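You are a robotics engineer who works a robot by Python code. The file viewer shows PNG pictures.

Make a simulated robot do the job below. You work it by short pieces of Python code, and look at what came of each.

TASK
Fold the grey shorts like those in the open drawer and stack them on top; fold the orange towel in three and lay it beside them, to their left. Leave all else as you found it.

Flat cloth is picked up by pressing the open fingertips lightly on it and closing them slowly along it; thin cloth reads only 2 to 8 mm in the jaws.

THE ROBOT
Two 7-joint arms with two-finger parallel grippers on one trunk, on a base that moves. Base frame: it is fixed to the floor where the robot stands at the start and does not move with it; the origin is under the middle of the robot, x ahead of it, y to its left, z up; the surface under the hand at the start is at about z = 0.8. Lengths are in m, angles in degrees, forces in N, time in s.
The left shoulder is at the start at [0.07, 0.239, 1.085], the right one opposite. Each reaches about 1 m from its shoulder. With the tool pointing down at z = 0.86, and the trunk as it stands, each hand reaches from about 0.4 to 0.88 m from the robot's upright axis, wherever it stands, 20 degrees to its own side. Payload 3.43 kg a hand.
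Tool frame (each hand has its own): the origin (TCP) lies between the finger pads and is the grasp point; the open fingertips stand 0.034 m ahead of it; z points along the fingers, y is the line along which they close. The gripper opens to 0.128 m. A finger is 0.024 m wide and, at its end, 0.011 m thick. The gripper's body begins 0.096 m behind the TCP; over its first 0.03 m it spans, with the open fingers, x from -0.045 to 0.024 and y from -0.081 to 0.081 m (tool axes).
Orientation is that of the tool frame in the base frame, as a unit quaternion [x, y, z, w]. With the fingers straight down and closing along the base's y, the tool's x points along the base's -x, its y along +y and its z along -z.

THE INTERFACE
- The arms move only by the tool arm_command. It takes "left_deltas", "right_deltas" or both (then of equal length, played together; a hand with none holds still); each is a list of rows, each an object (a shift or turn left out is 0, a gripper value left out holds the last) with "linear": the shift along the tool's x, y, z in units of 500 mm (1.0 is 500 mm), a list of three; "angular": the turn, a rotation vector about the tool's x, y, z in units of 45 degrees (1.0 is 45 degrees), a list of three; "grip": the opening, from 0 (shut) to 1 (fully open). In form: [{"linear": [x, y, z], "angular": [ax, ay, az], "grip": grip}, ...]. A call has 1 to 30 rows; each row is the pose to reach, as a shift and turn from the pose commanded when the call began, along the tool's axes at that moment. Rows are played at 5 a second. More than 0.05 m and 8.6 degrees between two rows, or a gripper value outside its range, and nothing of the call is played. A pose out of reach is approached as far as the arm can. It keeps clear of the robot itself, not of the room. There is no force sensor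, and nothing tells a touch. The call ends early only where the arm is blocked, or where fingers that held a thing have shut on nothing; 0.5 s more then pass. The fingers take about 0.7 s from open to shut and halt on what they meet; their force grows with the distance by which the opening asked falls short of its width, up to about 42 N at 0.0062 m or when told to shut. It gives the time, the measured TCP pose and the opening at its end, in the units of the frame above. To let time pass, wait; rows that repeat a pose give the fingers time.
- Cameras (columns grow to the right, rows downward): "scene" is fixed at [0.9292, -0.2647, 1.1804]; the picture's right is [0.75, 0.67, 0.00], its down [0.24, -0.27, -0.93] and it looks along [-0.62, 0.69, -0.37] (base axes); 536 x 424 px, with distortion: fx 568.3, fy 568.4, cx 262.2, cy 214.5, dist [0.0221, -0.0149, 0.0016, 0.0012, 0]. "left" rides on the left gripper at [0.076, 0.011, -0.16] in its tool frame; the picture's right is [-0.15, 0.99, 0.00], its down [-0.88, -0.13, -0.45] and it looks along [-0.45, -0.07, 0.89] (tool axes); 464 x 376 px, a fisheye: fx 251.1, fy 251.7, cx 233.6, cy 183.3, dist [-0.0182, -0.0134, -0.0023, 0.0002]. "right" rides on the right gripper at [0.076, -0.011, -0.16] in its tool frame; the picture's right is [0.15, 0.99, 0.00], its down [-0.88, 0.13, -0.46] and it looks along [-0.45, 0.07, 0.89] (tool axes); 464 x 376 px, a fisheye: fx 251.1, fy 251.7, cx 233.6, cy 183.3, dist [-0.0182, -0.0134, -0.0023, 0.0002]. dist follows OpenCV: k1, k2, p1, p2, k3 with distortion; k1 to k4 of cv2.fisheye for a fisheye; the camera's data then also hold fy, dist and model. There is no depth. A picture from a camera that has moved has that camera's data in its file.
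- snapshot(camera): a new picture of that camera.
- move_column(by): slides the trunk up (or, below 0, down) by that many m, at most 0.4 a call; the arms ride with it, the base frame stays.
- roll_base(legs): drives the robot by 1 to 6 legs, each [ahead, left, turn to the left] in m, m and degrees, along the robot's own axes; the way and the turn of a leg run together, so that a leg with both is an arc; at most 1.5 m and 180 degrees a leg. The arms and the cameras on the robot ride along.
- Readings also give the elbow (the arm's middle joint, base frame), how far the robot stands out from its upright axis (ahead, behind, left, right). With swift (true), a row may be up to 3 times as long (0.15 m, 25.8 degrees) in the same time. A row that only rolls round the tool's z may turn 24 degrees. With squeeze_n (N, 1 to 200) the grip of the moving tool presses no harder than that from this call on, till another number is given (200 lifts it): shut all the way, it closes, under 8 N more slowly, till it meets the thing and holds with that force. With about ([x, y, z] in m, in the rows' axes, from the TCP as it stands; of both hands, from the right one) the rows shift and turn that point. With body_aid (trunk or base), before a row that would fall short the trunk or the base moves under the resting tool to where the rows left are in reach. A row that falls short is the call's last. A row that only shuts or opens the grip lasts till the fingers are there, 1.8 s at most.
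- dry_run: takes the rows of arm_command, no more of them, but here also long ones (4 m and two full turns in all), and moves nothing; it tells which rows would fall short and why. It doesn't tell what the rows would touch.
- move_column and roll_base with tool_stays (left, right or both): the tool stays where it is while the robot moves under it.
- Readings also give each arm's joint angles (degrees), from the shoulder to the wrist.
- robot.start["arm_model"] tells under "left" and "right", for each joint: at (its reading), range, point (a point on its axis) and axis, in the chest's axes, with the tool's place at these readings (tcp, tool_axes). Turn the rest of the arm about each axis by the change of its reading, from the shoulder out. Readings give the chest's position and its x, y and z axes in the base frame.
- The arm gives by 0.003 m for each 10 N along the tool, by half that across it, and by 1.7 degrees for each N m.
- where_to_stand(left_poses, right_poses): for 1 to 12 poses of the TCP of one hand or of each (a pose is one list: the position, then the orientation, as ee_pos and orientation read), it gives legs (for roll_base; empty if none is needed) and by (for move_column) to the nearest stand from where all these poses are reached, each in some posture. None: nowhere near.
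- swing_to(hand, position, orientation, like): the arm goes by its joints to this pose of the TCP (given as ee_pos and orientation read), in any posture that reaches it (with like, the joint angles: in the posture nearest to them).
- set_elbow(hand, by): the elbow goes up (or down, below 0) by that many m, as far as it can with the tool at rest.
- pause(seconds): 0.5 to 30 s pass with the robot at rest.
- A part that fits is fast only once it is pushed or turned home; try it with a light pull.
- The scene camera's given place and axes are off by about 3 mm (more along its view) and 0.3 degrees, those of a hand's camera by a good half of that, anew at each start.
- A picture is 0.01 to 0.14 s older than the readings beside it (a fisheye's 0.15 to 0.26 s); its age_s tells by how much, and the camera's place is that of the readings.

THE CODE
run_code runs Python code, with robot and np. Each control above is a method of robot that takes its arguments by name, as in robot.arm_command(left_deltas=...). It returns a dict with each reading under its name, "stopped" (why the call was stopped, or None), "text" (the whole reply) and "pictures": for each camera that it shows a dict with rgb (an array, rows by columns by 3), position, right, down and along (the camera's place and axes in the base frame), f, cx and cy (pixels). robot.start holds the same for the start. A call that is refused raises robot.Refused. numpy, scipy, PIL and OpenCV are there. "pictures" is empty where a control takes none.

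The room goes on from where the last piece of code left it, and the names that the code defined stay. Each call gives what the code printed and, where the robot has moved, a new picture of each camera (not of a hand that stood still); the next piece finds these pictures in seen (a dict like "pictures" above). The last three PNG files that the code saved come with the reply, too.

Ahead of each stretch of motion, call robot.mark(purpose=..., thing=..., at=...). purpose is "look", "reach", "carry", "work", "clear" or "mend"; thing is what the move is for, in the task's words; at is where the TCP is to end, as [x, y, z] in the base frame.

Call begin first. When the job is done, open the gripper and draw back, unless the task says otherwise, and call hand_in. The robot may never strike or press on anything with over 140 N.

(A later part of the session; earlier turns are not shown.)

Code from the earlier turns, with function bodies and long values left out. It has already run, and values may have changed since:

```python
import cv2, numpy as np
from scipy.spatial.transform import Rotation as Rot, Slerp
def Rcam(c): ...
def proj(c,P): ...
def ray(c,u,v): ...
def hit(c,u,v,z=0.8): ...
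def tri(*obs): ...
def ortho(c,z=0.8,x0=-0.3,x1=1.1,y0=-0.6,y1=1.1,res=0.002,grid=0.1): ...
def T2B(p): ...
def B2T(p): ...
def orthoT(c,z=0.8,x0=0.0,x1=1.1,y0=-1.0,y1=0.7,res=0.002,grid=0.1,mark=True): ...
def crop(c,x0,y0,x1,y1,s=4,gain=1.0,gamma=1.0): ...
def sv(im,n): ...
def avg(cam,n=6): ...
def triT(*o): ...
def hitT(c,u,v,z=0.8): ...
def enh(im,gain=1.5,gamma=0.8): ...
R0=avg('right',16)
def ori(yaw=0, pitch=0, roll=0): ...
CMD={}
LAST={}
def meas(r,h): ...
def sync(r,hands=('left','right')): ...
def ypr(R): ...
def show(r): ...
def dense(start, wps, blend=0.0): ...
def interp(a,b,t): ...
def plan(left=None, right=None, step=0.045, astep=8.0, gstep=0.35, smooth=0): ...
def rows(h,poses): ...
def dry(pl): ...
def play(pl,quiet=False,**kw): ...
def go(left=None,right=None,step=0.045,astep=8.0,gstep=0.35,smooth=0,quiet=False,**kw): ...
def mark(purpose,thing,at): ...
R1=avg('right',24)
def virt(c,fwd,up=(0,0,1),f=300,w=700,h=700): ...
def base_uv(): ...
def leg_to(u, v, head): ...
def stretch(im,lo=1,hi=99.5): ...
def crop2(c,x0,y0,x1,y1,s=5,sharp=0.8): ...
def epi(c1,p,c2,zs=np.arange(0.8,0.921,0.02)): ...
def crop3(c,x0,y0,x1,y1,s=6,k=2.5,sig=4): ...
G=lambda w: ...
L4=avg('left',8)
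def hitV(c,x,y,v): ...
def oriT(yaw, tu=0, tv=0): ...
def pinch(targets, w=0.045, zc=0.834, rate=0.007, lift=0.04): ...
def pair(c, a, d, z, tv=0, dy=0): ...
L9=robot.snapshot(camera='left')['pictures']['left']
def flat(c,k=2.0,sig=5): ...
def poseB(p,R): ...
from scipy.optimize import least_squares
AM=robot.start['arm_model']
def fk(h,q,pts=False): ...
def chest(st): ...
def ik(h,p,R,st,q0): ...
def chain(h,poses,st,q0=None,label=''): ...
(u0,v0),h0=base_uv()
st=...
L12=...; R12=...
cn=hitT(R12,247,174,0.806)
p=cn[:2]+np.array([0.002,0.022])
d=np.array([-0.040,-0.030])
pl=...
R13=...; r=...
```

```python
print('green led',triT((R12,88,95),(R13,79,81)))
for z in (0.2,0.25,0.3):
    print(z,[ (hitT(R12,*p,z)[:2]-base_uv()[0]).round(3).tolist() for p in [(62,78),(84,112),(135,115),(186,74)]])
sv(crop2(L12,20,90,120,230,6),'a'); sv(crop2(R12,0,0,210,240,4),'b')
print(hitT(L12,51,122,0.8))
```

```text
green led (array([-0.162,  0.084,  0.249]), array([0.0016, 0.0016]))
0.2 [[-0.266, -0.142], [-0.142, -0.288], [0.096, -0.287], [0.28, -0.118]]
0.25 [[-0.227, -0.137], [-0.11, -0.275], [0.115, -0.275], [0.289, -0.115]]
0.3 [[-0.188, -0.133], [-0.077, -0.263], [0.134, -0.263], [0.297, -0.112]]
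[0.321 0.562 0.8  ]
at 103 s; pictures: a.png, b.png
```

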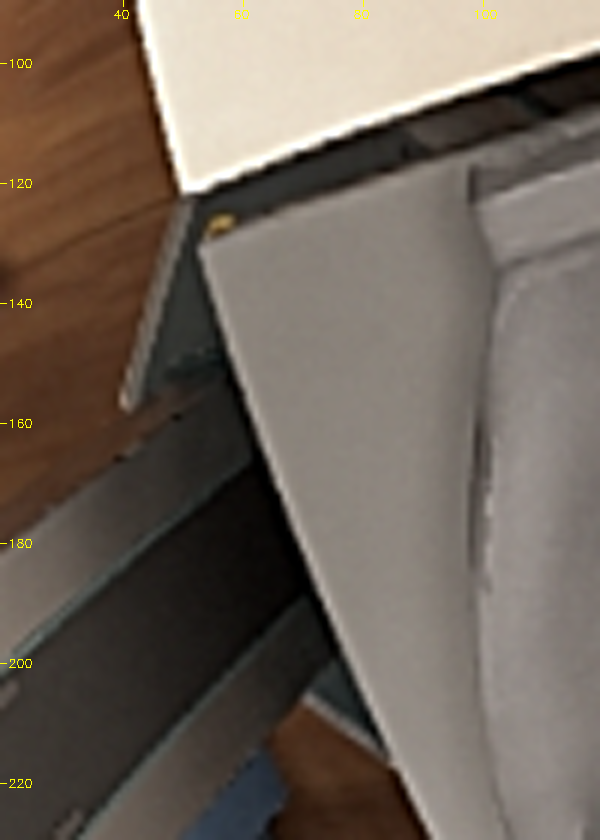

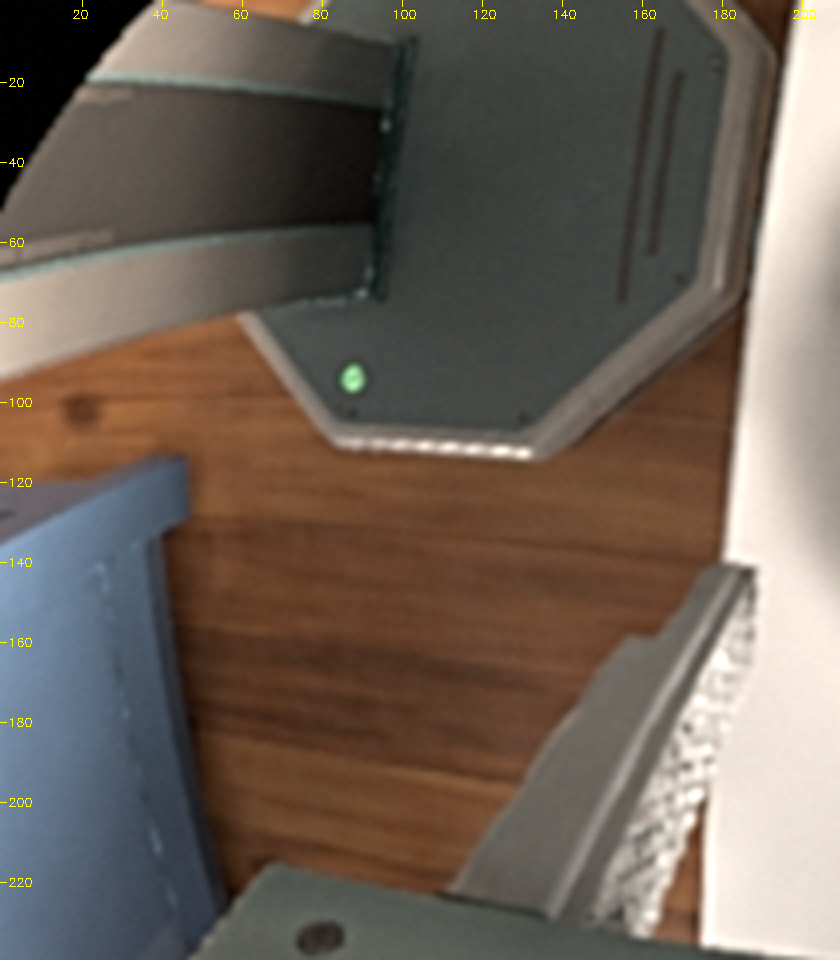

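```python
mark('reach','grey shorts',[0.865,0.09,0.90])
r=robot.roll_base(legs=[leg_to(0.04,0.29,0)]); sync(r); show(r)
pl=plan(left=[([0.762,0.508,0.90],ori(-90),G(0.045))],right=[([0.78,0.09,0.95],ori(-90)),([0.862,0.092,0.90],ori(-90,0,2),G(0.05))])
r=dry(pl)
if 'short' not in r['text']:
    r=play(pl)
    R14=avg('right',12); L14=avg('left',12)
    sv(orthoT(flat(L14,1.0),0.807,x0=0.62,x1=0.90,y0=0.36,y1=0.62,res=0.0004,grid=0.02),'a')
    sv(orthoT(flat(R14,1.0),0.807,x0=0.70,x1=0.98,y0=0.0,y1=0.26,res=0.0004,grid=0.02),'b')
```

```text
t=104.5 stopped=None
 left: p=[0.7499 0.4983 0.9987] ypr=[-90.2   0.   -0.1] gap=0.06 elbow=[0.48 0.72 1.26] q=[104, 30, -105, 78, 103, -85, -45]
 right: p=[0.5613 0.0983 0.9685] ypr=[-89.7  -0.1  -0. ] gap=0.0601 elbow=[ 0.43 -0.2   1.3 ] q=[113, 40, -114, 119, -79, 74, -17]
 base uv=[0.036 0.287] head=0.2 chest z=1.1733
8 rows: every row is in reach
t=107.2 stopped=None
 left: p=[0.761  0.5087 0.9008] ypr=[-90.2   0.    0.3] gap=0.045 elbow=[0.49 0.71 1.21] q=[96, 30, -107, 76, 98, -78, -46]
 right: p=[0.8621 0.0922 0.9007] ypr=[-90.1   0.2   2.1] gap=0.0502 elbow=[ 0.53 -0.02  1.19] q=[93, 13, -110, 40, -74, 78, -65]
 base uv=[0.036 0.287] head=0.2 chest z=1.1736
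at 107 s; pictures: scene, right, left, a.png, b.png
```

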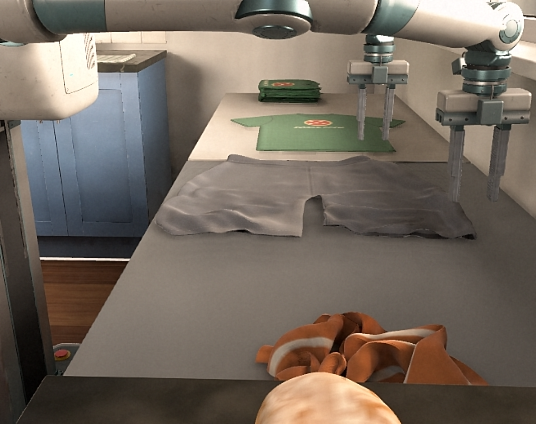

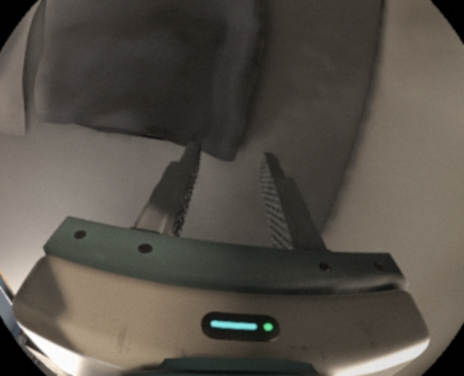

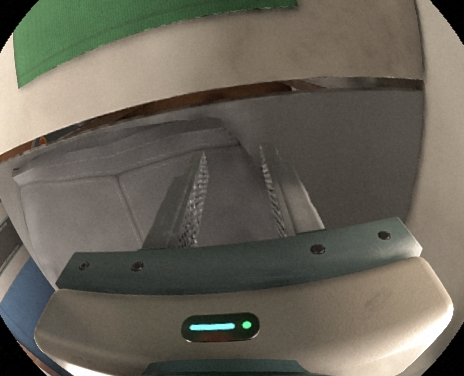

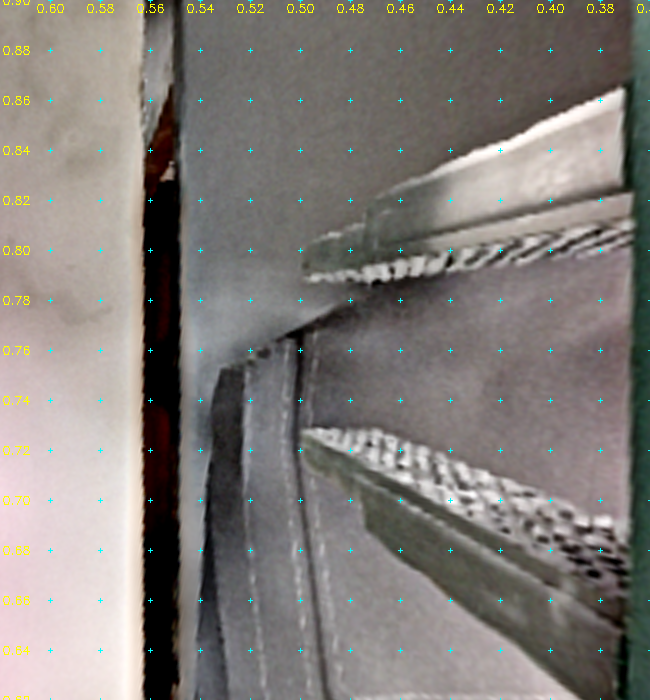

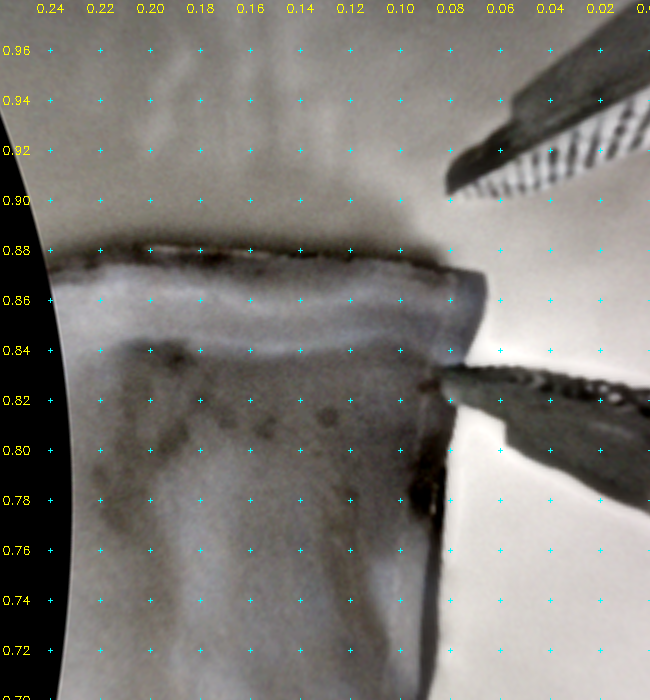

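```python
pl=plan(right=[([0.860,0.094,0.834],ori(-90,0,-2))]); r=dry(pl)
rr=-2 if 'short' not in r['text'] else 1
mark('reach','grey shorts',[0.859,0.094,0.834])
r=pinch({'left':(0.750,0.509,ori(-90,0,-4)),'right':(0.859,0.094,ori(-90,0,rr))},w=0.042,rate=0.008,lift=0.035)
sv(crop2(avg('scene',4),150,100,510,260,3),'a')
```

```text
2 rows: every row is in reach
contact dz {'left': np.float64(0.0035), 'right': np.float64(0.0019)}
t=122.8 stopped=None
 left: p=[0.7517 0.5101 0.869 ] ypr=[-90.1  -0.2  -4.1] gap=0.0055 elbow=[0.5  0.71 1.18] q=[93, 29, -107, 72, 100, -79, -48]
 right: p=[0.8623 0.0945 0.8695] ypr=[-90.2   0.2  -2.2] gap=0.0035 elbow=[0.54 0.03 1.16] q=[90, 6, -114, 24, -68, 82, -74]
 base uv=[0.036 0.287] head=0.2 chest z=1.1722
at 123 s; pictures: scene, right, left, a.png
```

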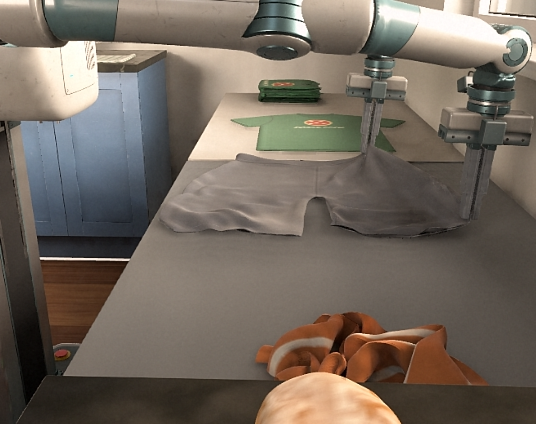

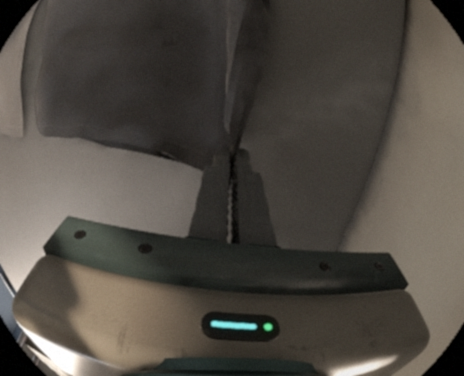

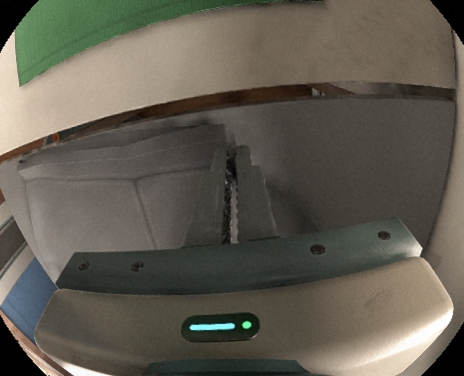

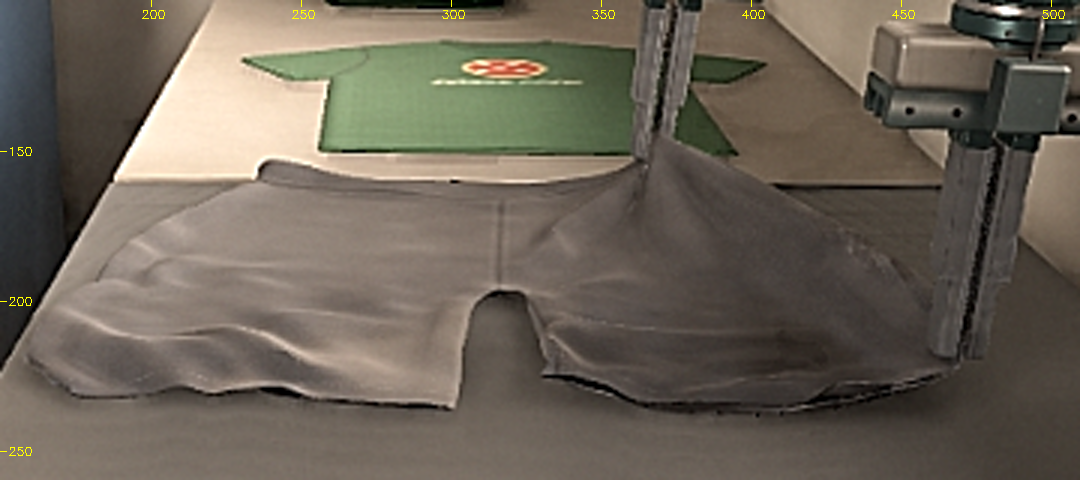

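```python
def tip(u,v,h,R,g=None):
    a=R.apply([0,0,0.034]); return (np.array([u,v,0.80+h])-a,R,g)
def lean(t): return ori(-90,0,t)
mark('work','grey shorts',[0.378,0.092,0.85])
pl=plan(left=[tip(0.725,0.508,0.075,lean(-8)),tip(0.69,0.507,0.105,lean(-3))],
        right=[tip(0.80,0.096,0.135,lean(-4)),tip(0.69,0.098,0.21,lean(-3))],step=0.035,smooth=1)
r=dry(pl)
if 'short' not in r['text']:
    r=play(pl,quiet=True)
    (u0,v0),h0=base_uv()
    r=robot.roll_base(legs=[leg_to(u0-0.15,v0,h0)]); sync(r); show(r)
    C15=avg('scene',3); sv(crop2(C15,130,20,450,260,3),'a')
```

```text
8 rows: every row is in reach
t=128.1 stopped=None
 left: p=[0.5377 0.5081 0.9392] ypr=[-89.9   0.1  -3. ] gap=0.0055 elbow=[0.32 0.75 1.23] q=[101, 36, -106, 90, 101, -82, -38]
 right: p=[0.5375 0.0991 1.0447] ypr=[-90.1  -0.   -3.2] gap=0.0035 elbow=[ 0.31 -0.15  1.31] q=[112, 31, -109, 87, -68, 86, -38]
 base uv=[-0.116  0.289] head=-0.1 chest z=1.1725
at 129 s; pictures: scene, right, left, a.png
```

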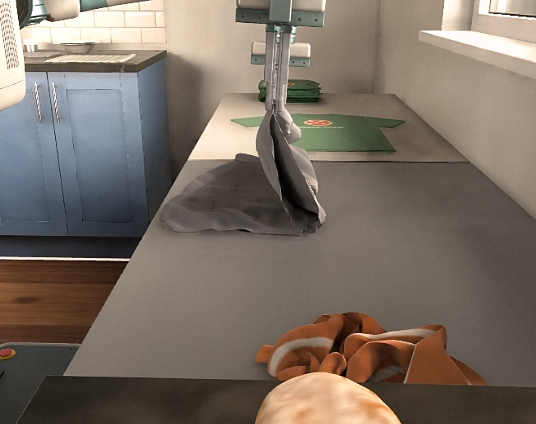

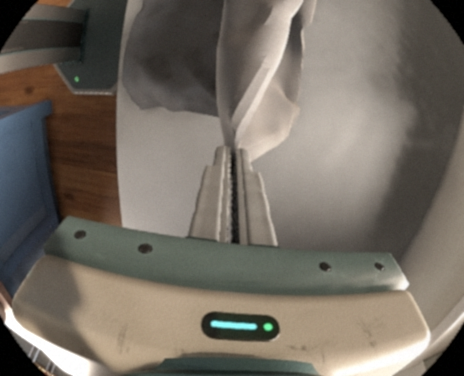

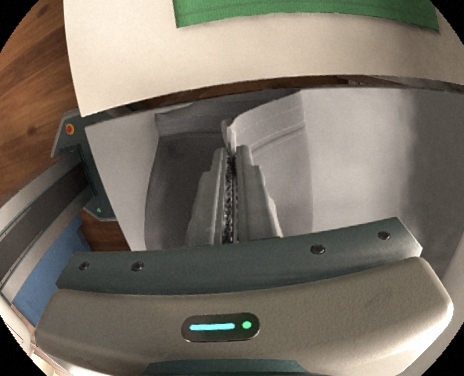

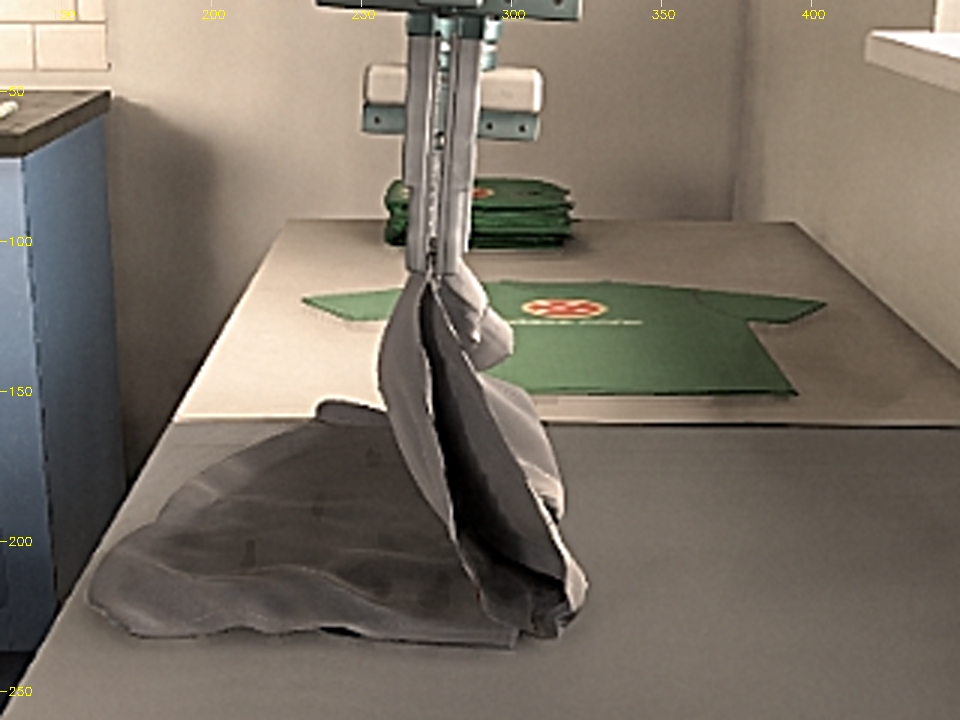

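```python
for lf in (32,26,20):
    pl=plan(left=[tip(0.515,0.507,0.085,lean(22)),tip(0.482,0.507,0.04,lean(45))],
        right=[tip(0.46,0.096,0.15,lean(20)),tip(0.382,0.094,0.055,lean(lf))],step=0.04,smooth=1)
    r=dry(pl)
    if 'short' not in r['text']: break
if 'short' not in r['text']:
    r=play(pl)
    C16=avg('scene',4); L16=avg('left',8); R16=avg('right',8)
    sv(crop2(C16,130,100,400,260,4),'a'); sv(crop2(R16,100,0,400,220,3),'b'); sv(crop2(L16,100,40,400,260,3),'c')
```

```text
8 rows: right hand would fall short: row 8 (row 8: joint 4 at its end (1 is at the shoulder); short by 0.016 m and 2.0 degrees; the last pose is in reach with the trunk moved by 0.05 m; with body_aid the robot looks for a place from which the rows are in reach)
8 rows: every row is in reach
t=131.4 stopped=None
 left: p=[0.4571 0.5069 0.8645] ypr=[-90.   0.  45.] gap=0.0054 elbow=[0.26 0.82 1.15] q=[88, 48, -116, 135, 22, -79, 14]
 right: p=[0.3668 0.0933 0.885 ] ypr=[-90.    0.1  26.1] gap=0.0035 elbow=[ 0.28 -0.22  1.23] q=[102, 42, -122, 143, -130, 76, 19]
 base uv=[-0.116  0.289] head=-0.1 chest z=1.1727
at 131 s; pictures: scene, right, left, a.png, b.png, c.png
```

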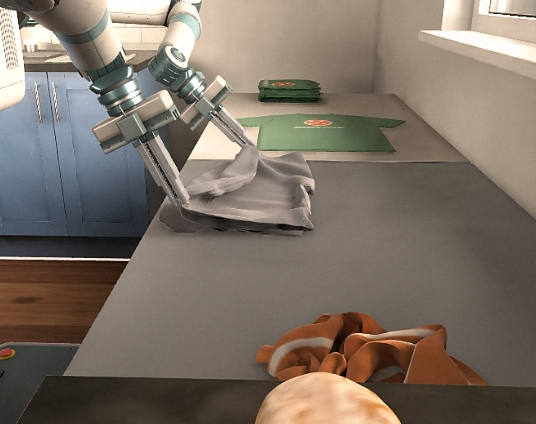

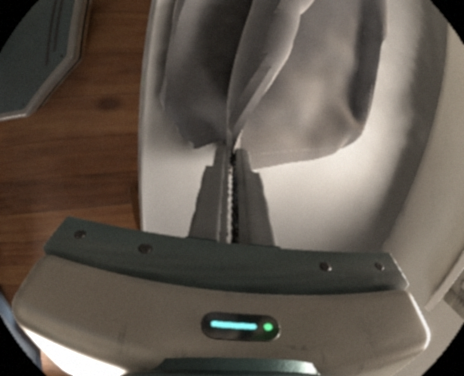

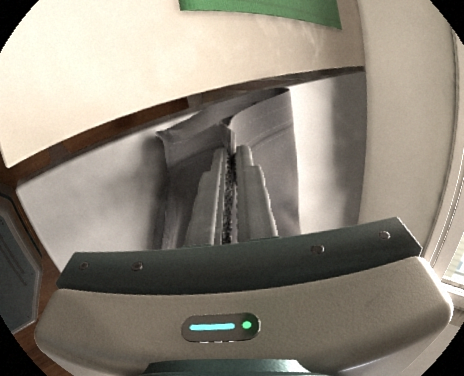

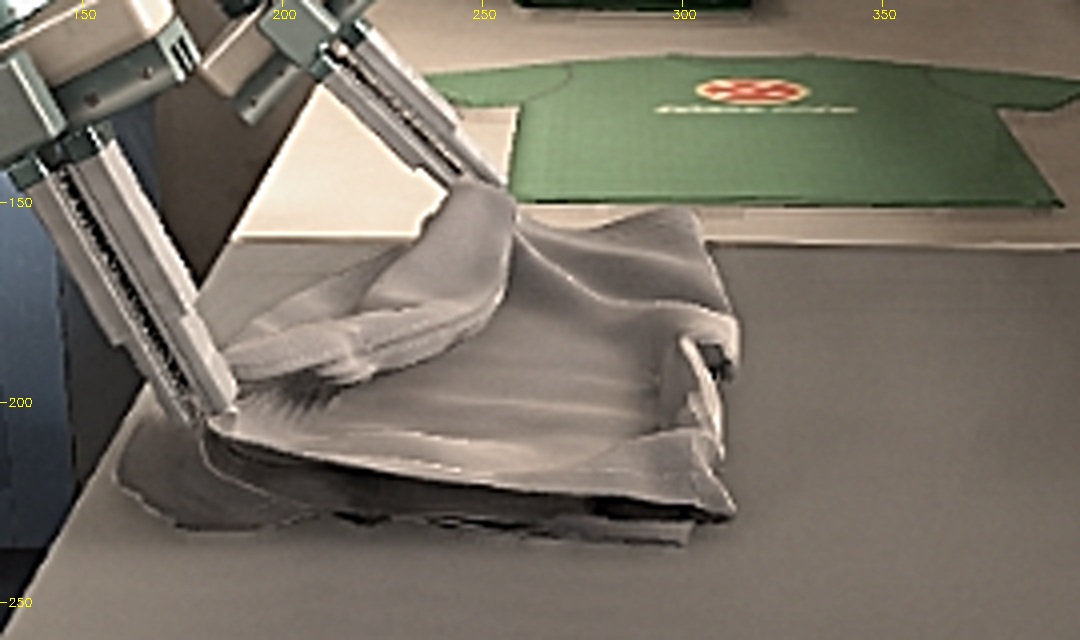

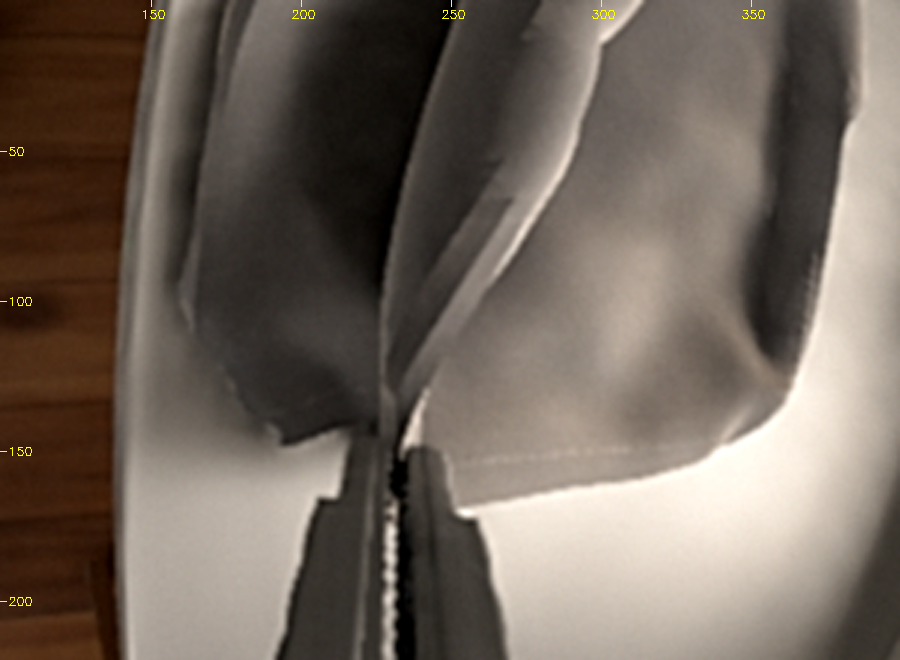

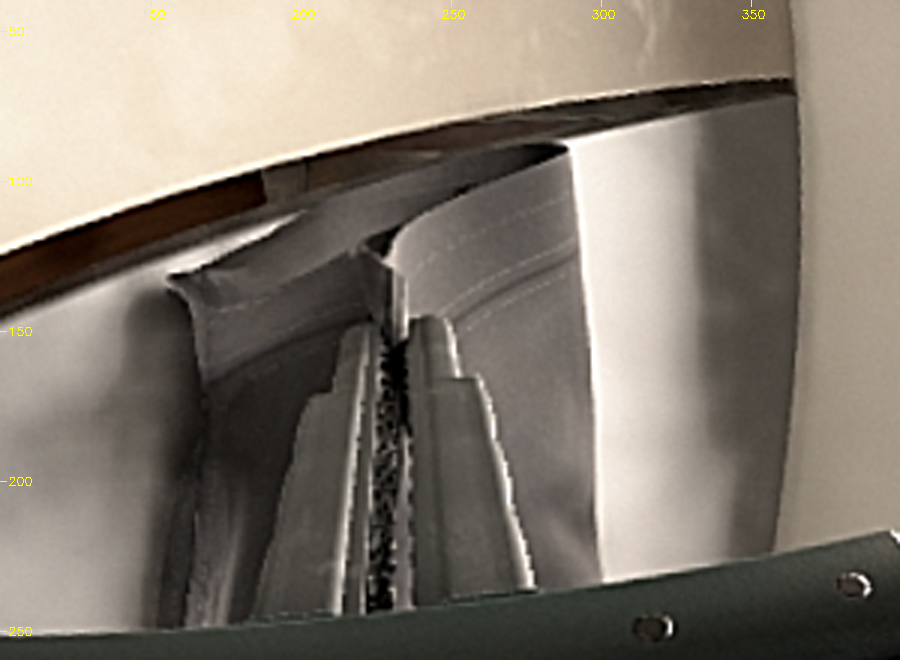

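```python
print(hitT(L16,154,131,0.812),hitT(L16,290,88,0.815),hitT(R16,192,147,0.808))
mark('work','grey shorts',[0.357,0.094,0.855])
pl=plan(left=[tip(0.468,0.509,0.028,lean(42))],right=[tip(0.365,0.094,0.024,lean(16))],step=0.015)
r=dry(pl)
if 'short' not in r['text']:
    r=play(pl,quiet=True)
    mark('clear','grey shorts',[0.42,0.22,0.97])
    pl=plan(left=[tip(0.466,0.509,0.029,lean(42),G(0.028)),tip(0.435,0.509,0.07,lean(35),G(0.04)),([0.52,0.55,1.03],lean(0),G(0.07))],
            right=[tip(0.363,0.094,0.025,lean(16),G(0.03)),tip(0.352,0.094,0.07,lean(10),G(0.04)),([0.43,0.26,0.99],lean(0),G(0.06))],gstep=[G(0.01),.3,.3],step=[0.02,0.025,0.04])
    r=dry(pl)
    if 'short' not in r['text']:
        r=play(pl)
        C17=avg('scene',4); L17=avg('left',8); R17=avg('right',8)
        sv(crop2(C17,130,120,400,260,4),'a')
        sv(orthoT(flat(L17,1.0),0.82,x0=0.28,x1=0.7,y0=0.0,y1=0.62,res=0.0007,grid=0.05),'b')
        sv(orthoT(flat(R17,1.0),0.82,x0=0.28,x1=0.7,y0=0.0,y1=0.62,res=0.0007,grid=0.05),'c')
```

```text
[0.432 0.544 0.812] [0.615 0.546 0.815] [0.363 0.087 0.808]
3 rows: every row is in reach
12 rows: every row is in reach
t=137.3 stopped=None
 left: p=[0.5194 0.5496 1.0297] ypr=[-90.2   0.2   0.2] gap=0.0701 elbow=[0.28 0.79 1.28] q=[110, 42, -105, 96, 104, -87, -39]
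 right: p=[0.4307 0.2597 0.989 ] ypr=[-90.2  -0.    0. ] gap=0.0602 elbow=[ 0.35 -0.06  1.3 ] q=[110, 19, -107, 106, -75, 76, -8]
 base uv=[-0.116  0.289] head=-0.1 chest z=1.1724
at 137 s; pictures: scene, right, left, a.png, b.png, c.png
```

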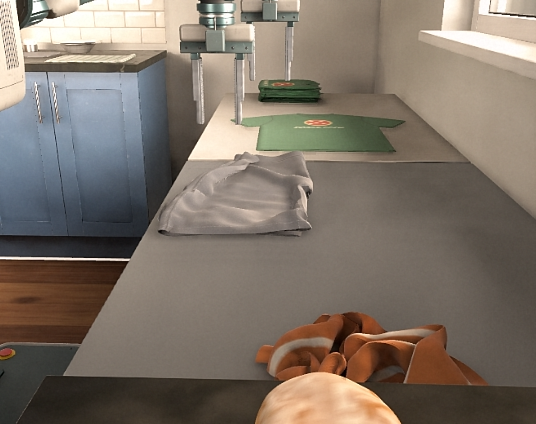

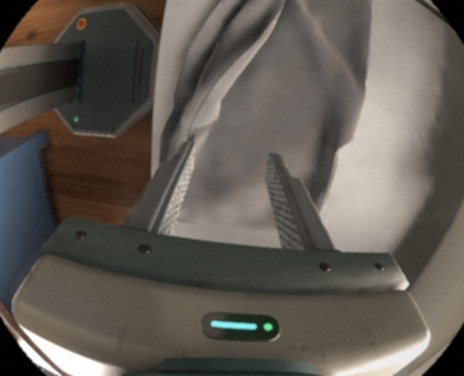

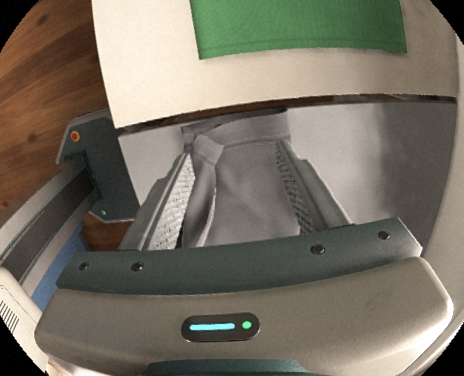

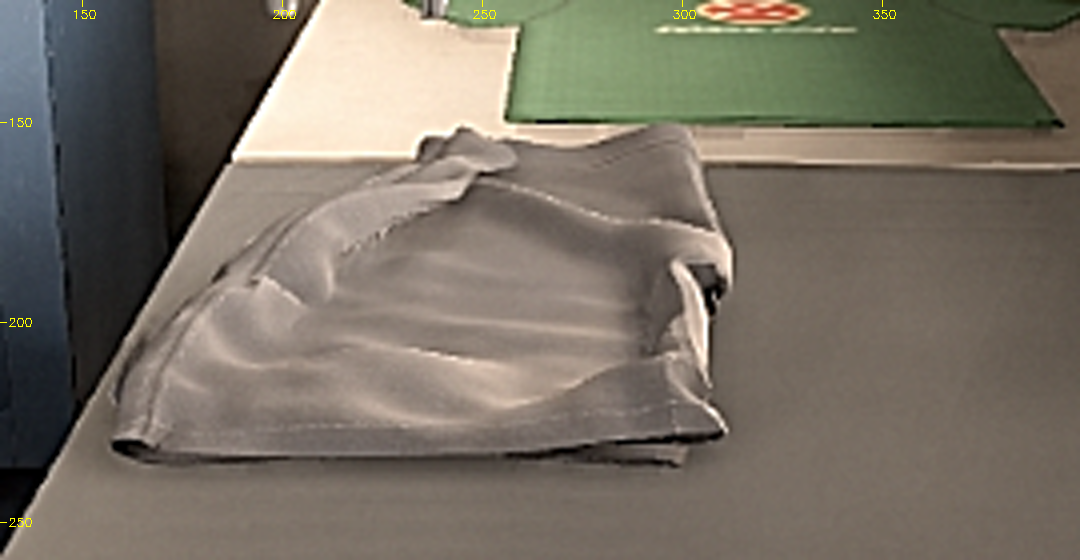

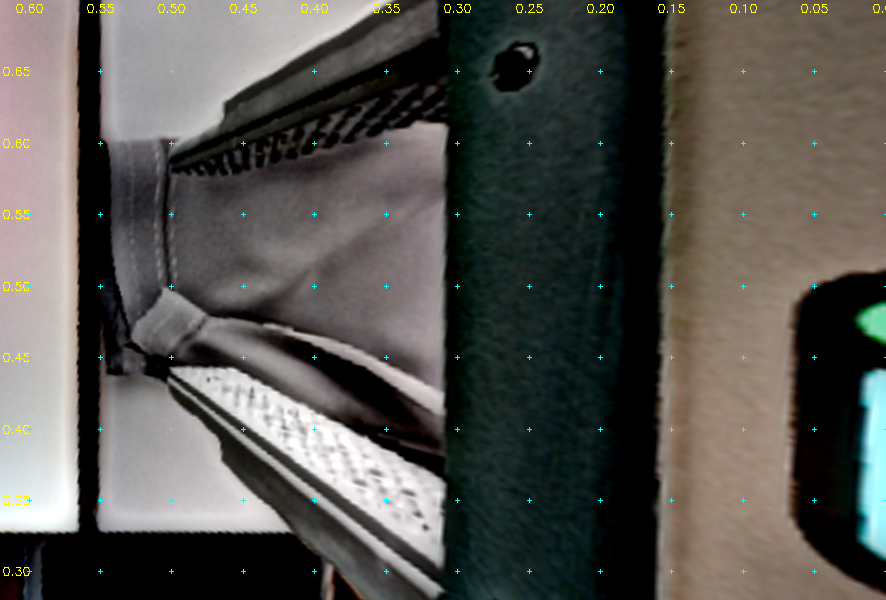

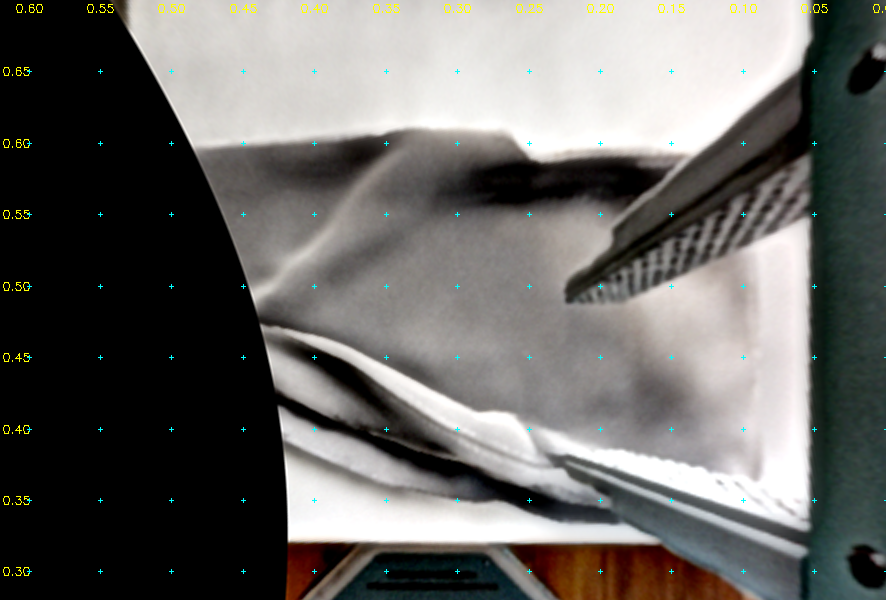

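```python
L17=avg('left',16); R17=avg('right',16); C17=avg('scene',8)
sv(crop2(L17,160,95,310,255,6,1.0),'a'); sv(crop2(R17,150,0,380,200,4,1.0),'b'); sv(crop2(C17,180,140,320,210,7,1.0),'c')
```

```text
at 137 s; pictures: a.png, b.png, c.png
```

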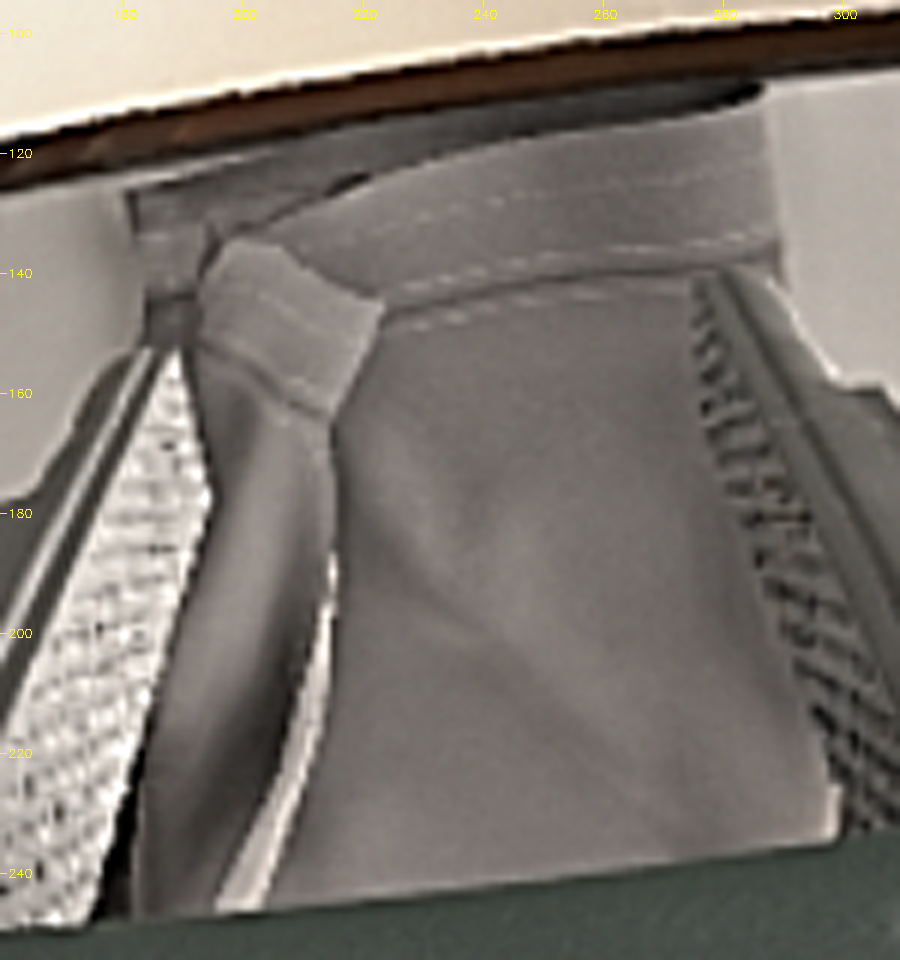

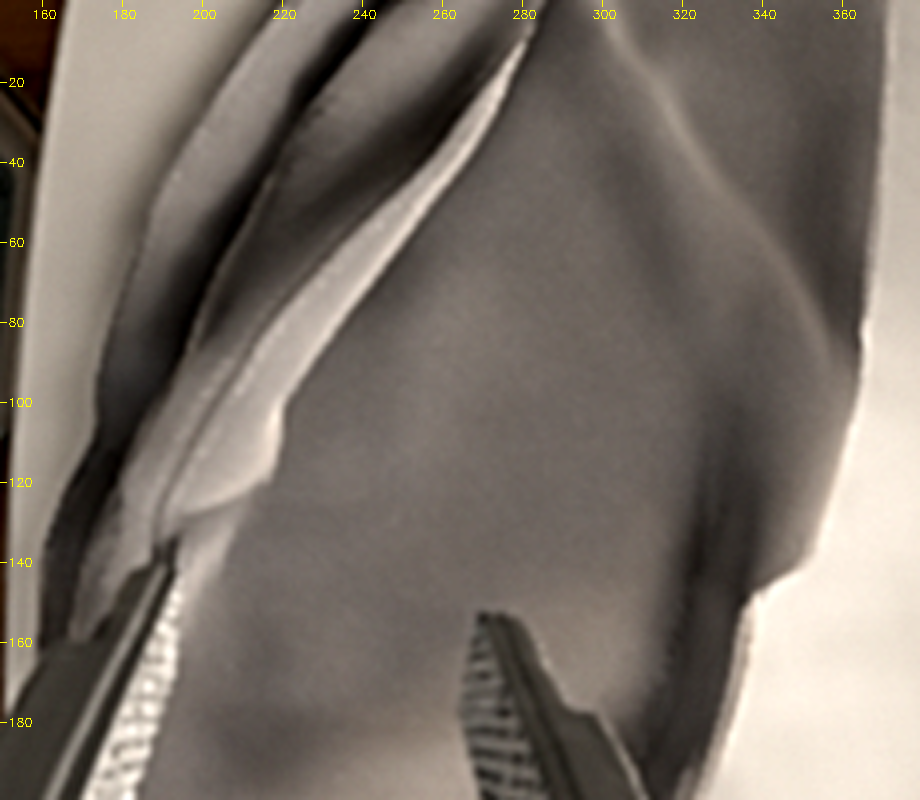

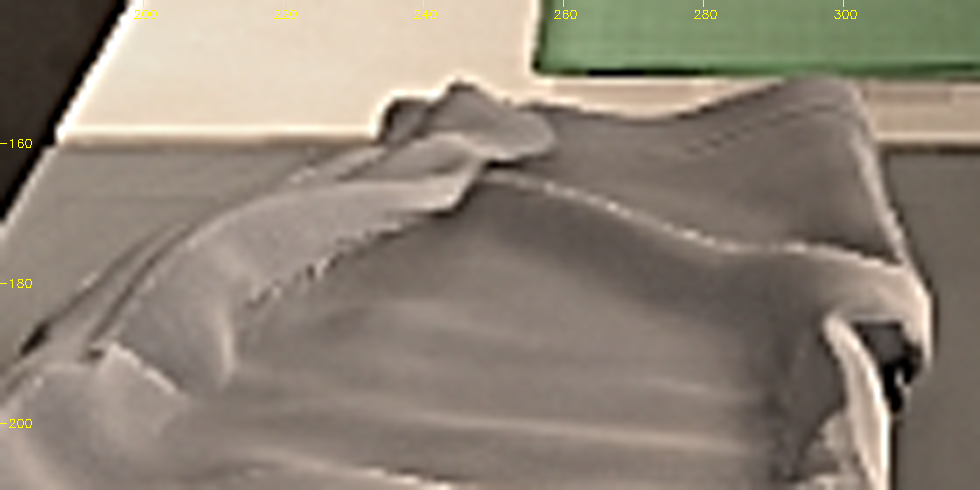

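```python
print('corner',triT((L17,223,145),(C17,258,159)))
print('band end',triT((L17,214,164),(C17,249,162)))
print('flap top',triT((L17,198,134),(C17,245,152)))
print('fold waist',triT((L17,286,110),(C17,300,151)))
print('crotch',triT((R17,351,141),(C17,312,190)))
def epiT(c1,p,c2,zs=(0.81,0.82,0.83,0.84,0.85,0.86)):
    for z in zs: print('  ',z,hitT(c1,*p,z),[proj(c,hit(c1,*p,z)).round(0).tolist() for c in c2])
for p in [(279,15),(262,40),(238,72),(220,100)]:
    print(p); epiT(R17,p,[L17,C17])
```

```text
corner (array([0.493, 0.502, 0.81 ]), array([0.0047, 0.0047]))
band end (array([0.473, 0.472, 0.811]), array([0.0045, 0.0045]))
flap top (array([0.459, 0.529, 0.82 ]), array([0.0038, 0.0038]))
fold waist (array([0.594, 0.547, 0.82 ]), array([0.0063, 0.0063]))
crotch (array([0.607, 0.263, 0.818]), array([0.0019, 0.0019]))
(279, 15)
   0.81 [0.47  0.416 0.81 ] [[215.0, 194.0], [248.0, 170.0]]
   0.82 [0.468 0.414 0.82 ] [[215.0, 198.0], [247.0, 166.0]]
   0.83 [0.467 0.411 0.83 ] [[214.0, 203.0], [246.0, 162.0]]
   0.84 [0.465 0.409 0.84 ] [[213.0, 207.0], [246.0, 158.0]]
   0.85 [0.464 0.407 0.85 ] [[212.0, 212.0], [245.0, 154.0]]
   0.86 [0.462 0.404 0.86 ] [[211.0, 216.0], [244.0, 149.0]]
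(262, 40)
   0.81 [0.453 0.376 0.81 ] [[211.0, 214.0], [239.0, 175.0]]
   0.82 [0.452 0.375 0.82 ] [[210.0, 218.0], [239.0, 171.0]]
   0.83 [0.451 0.373 0.83 ] [[209.0, 222.0], [238.0, 167.0]]
   0.84 [0.45  0.372 0.84 ] [[208.0, 226.0], [237.0, 162.0]]
   0.85 [0.449 0.371 0.85 ] [[207.0, 230.0], [237.0, 158.0]]
   0.86 [0.448 0.37  0.86 ] [[206.0, 234.0], [236.0, 154.0]]
(238, 72)
   0.81 [0.429 0.327 0.81 ] [[203.0, 236.0], [226.0, 182.0]]
   0.82 [0.428 0.327 0.82 ] [[203.0, 239.0], [226.0, 178.0]]
   0.83 [0.428 0.327 0.83 ] [[202.0, 243.0], [225.0, 173.0]]
   0.84 [0.428 0.327 0.84 ] [[202.0, 246.0], [225.0, 168.0]]
   0.85 [0.428 0.328 0.85 ] [[201.0, 249.0], [225.0, 164.0]]
   0.86 [0.427 0.328 0.86 ] [[200.0, 253.0], [225.0, 159.0]]
(220, 100)
   0.81 [0.41  0.285 0.81 ] [[199.0, 252.0], [215.0, 189.0]]
   0.82 [0.411 0.287 0.82 ] [[199.0, 255.0], [215.0, 184.0]]
   0.83 [0.411 0.288 0.83 ] [[198.0, 258.0], [215.0, 179.0]]
   0.84 [0.411 0.29  0.84 ] [[198.0, 261.0], [215.0, 174.0]]
   0.85 [0.412 0.291 0.85 ] [[197.0, 264.0], [215.0, 169.0]]
   0.86 [0.412 0.293 0.86 ] [[197.0, 267.0], [215.0, 164.0]]
at 137 s; pictures: none, as the robot has not moved
```

```python
mark('work','grey shorts',[0.375,0.46,0.853])
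Rb=ori(-5)
pl=plan(left=[tip(0.486,0.447,0.07,Rb,G(0.098)),tip(0.484,0.445,0.018,Rb),tip(0.43,0.452,0.019,Rb),tip(0.375,0.46,0.019,Rb),tip(0.40,0.47,0.07,Rb),([0.55,0.50,1.0],ori(0),G(0.09))],
        right=[([0.42,0.20,1.02],ori(0))],step=[0.04,0.018,0.014,0.014,0.03,0.04])
r=dry(pl)
if 'short' not in r['text']:
    r=play(pl)
    C18=avg('scene',6); L18=avg('left',12); R18=avg('right',8)
    sv(crop2(C18,140,130,340,250,5),'a')
    sv(orthoT(flat(L18,1.0),0.815,x0=0.28,x1=0.7,y0=0.0,y1=0.62,res=0.0007,grid=0.05),'b')
    sv(orthoT(flat(R18,1.0),0.815,x0=0.28,x1=0.7,y0=0.0,y1=0.62,res=0.0007,grid=0.05),'c')
```

```text
30 rows: every row is in reach
t=144.0 stopped=None
 left: p=[0.5498 0.4996 0.9997] ypr=[ 0.   0.  -0.3] gap=0.089 elbow=[0.31 0.74 1.29] q=[110, 33, -113, 89, 107, -79, 51]
 right: p=[0.42   0.1993 1.0193] ypr=[-0.1  0.3 -0.2] gap=0.0602 elbow=[ 0.33 -0.13  1.28] q=[107, 28, -99, 111, -77, 84, -99]
 base uv=[-0.116  0.289] head=-0.1 chest z=1.1721
at 144 s; pictures: scene, right, left, a.png, b.png, c.png
```

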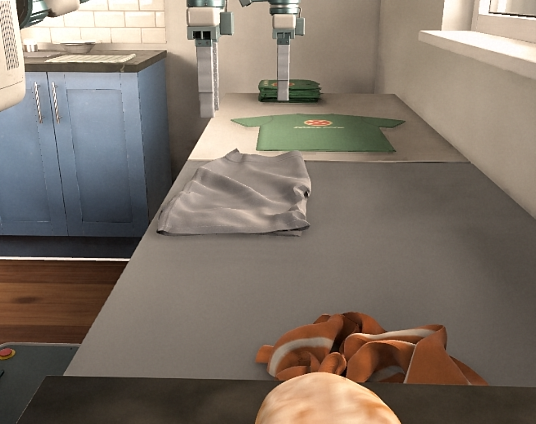

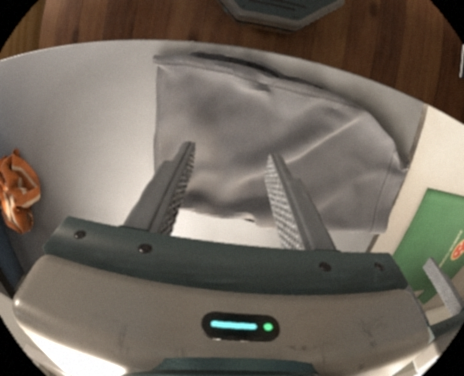

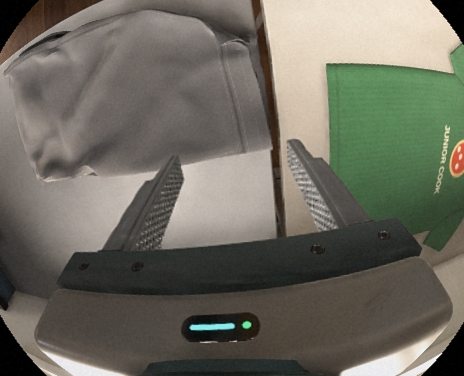

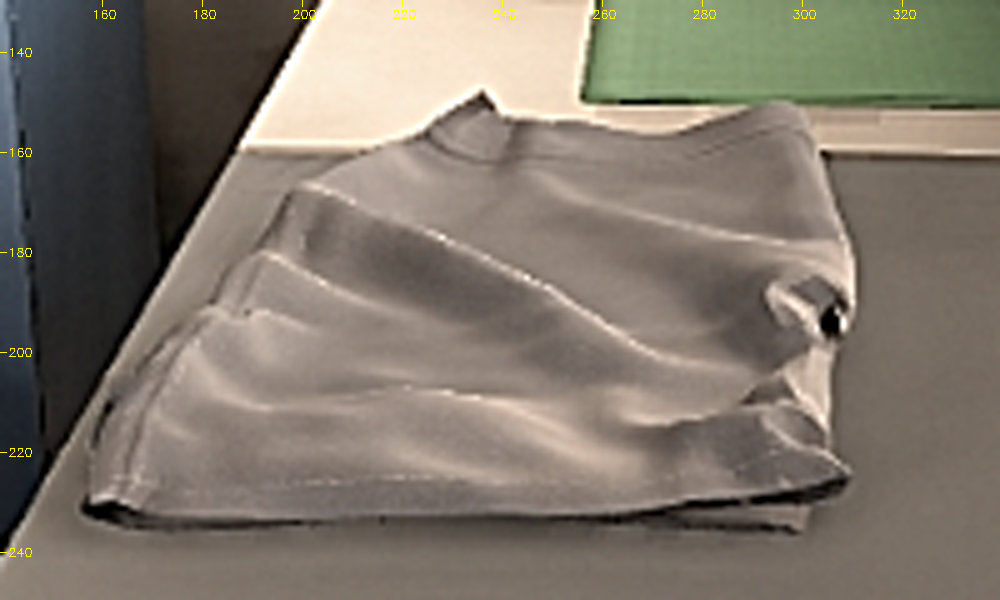

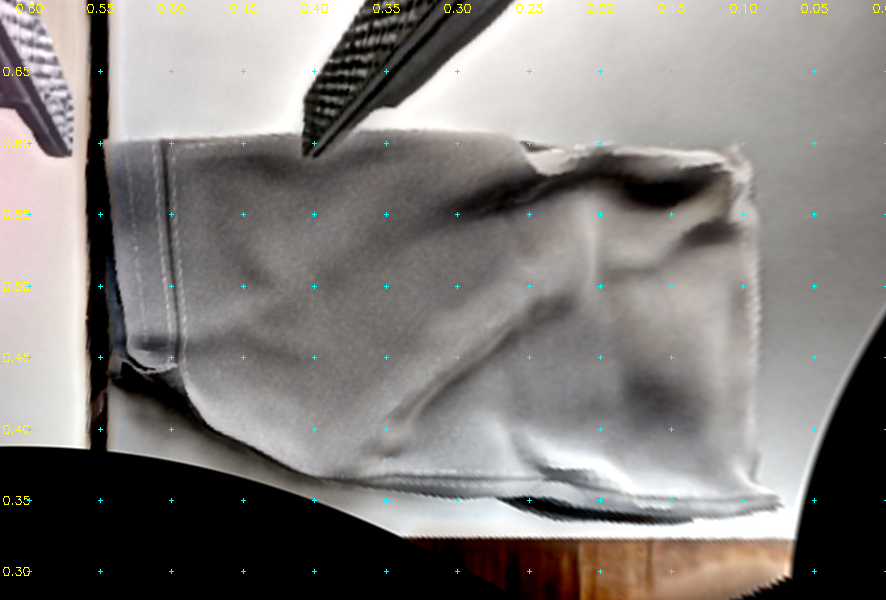

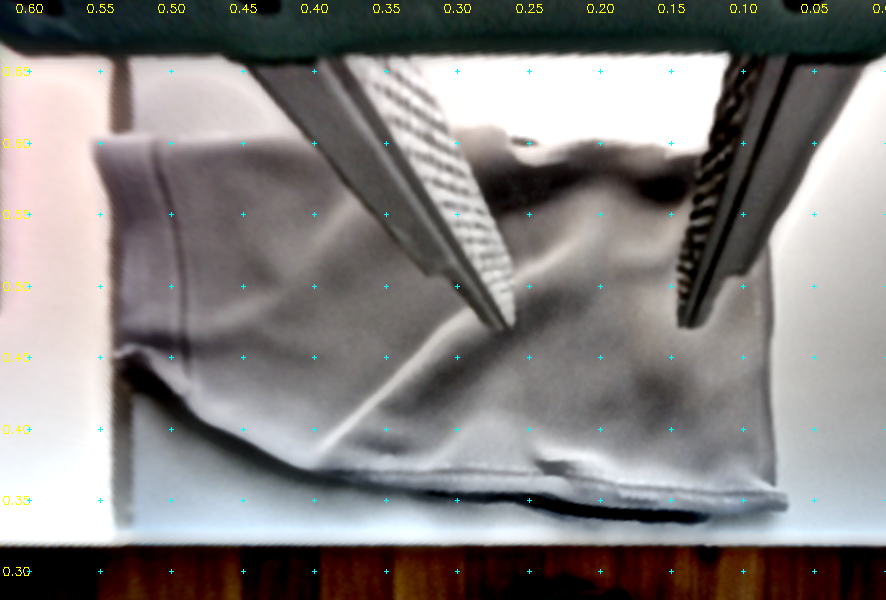

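```python
print('handle left bend',triT((R0,59,197),(R1,416,122)))
print('handle foot',triT((R0,64,200),(R1,433,128)))
print('island plinth corner',triT((R12,47,131),(R13,47,128),(R17,47,146)))
for n,c,p in [('R12',R12,(47,115)),('R12',R12,(47,131)),('R12',R12,(38,134)),('R12',R12,(55,220)),('R13',R13,(44,108)),('R17',R17,(46,131)),('R17',R17,(47,146))]:
    print(n,p,hitT(c,*p,0.0),hitT(c,*p,0.1))
for z in (0.66,0.68,0.70):
    print(z,'front top outer',hitT(R0,62,18,z),hitT(R1,66,110,z),'inner',hitT(R1,76,110,z),'| blue lower edge',hitT(R1,408,40,z),hitT(R1,365,185,z))
sv(crop2(L18,190,10,290,170,6,1.0),'a')
sv(np.hstack([crop(dict(R13,rgb=enh(R13['rgb'])),0,60,120,300,3),crop(dict(R17,rgb=enh(R17['rgb'])),0,60,120,300,3),crop(dict(L4,rgb=enh(L4['rgb'])),0,60,120,300,3)]),'b')
sv(orthoT(dict(L9,rgb=enh(L9['rgb'])),0.918,x0=0.0,x1=1.1,y0=-1.2,y1=0.0,res=0.0015),'c')
```

```text
handle left bend (array([ 0.362, -0.757,  0.793]), array([0.0009, 0.0009]))
handle foot (array([ 0.379, -0.753,  0.795]), array([0.0041, 0.0041]))
island plinth corner (array([-0.972, -0.323, -0.399]), array([0.0233, 0.031 , 0.018 ]))
R12 (47, 115) [-0.613 -0.068  0.   ] [-0.524 -0.041  0.1  ]
R12 (47, 131) [-0.622 -0.161  0.   ] [-0.532 -0.126  0.1  ]
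R12 (38, 134) [-0.704 -0.182  0.   ] [-0.607 -0.145  0.1  ]
R12 (55, 220) [-0.692 -0.781  0.   ] [-0.596 -0.689  0.1  ]
R13 (44, 108) [-0.597 -0.086  0.   ] [-0.505 -0.063  0.1  ]
R17 (46, 131) [-0.626 -0.065  0.   ] [-0.535 -0.03   0.1  ]
R17 (47, 146) [-0.631 -0.159  0.   ] [-0.54  -0.116  0.1  ]
0.66 front top outer [-0.03  -0.542  0.66 ] [-0.036 -0.837  0.66 ] inner [-0.016 -0.836  0.66 ] | blue lower edge [ 0.431 -0.641  0.66 ] [ 0.427 -0.878  0.66 ]
0.68 front top outer [-0.016 -0.532  0.68 ] [-0.021 -0.832  0.68 ] inner [-0.002 -0.831  0.68 ] | blue lower edge [ 0.416 -0.648  0.68 ] [ 0.412 -0.87   0.68 ]
0.7 front top outer [-0.002 -0.522  0.7  ] [-0.006 -0.827  0.7  ] inner [ 0.012 -0.826  0.7  ] | blue lower edge [ 0.401 -0.656  0.7  ] [ 0.397 -0.862  0.7  ]
at 144 s; pictures: a.png, b.png, c.png
```

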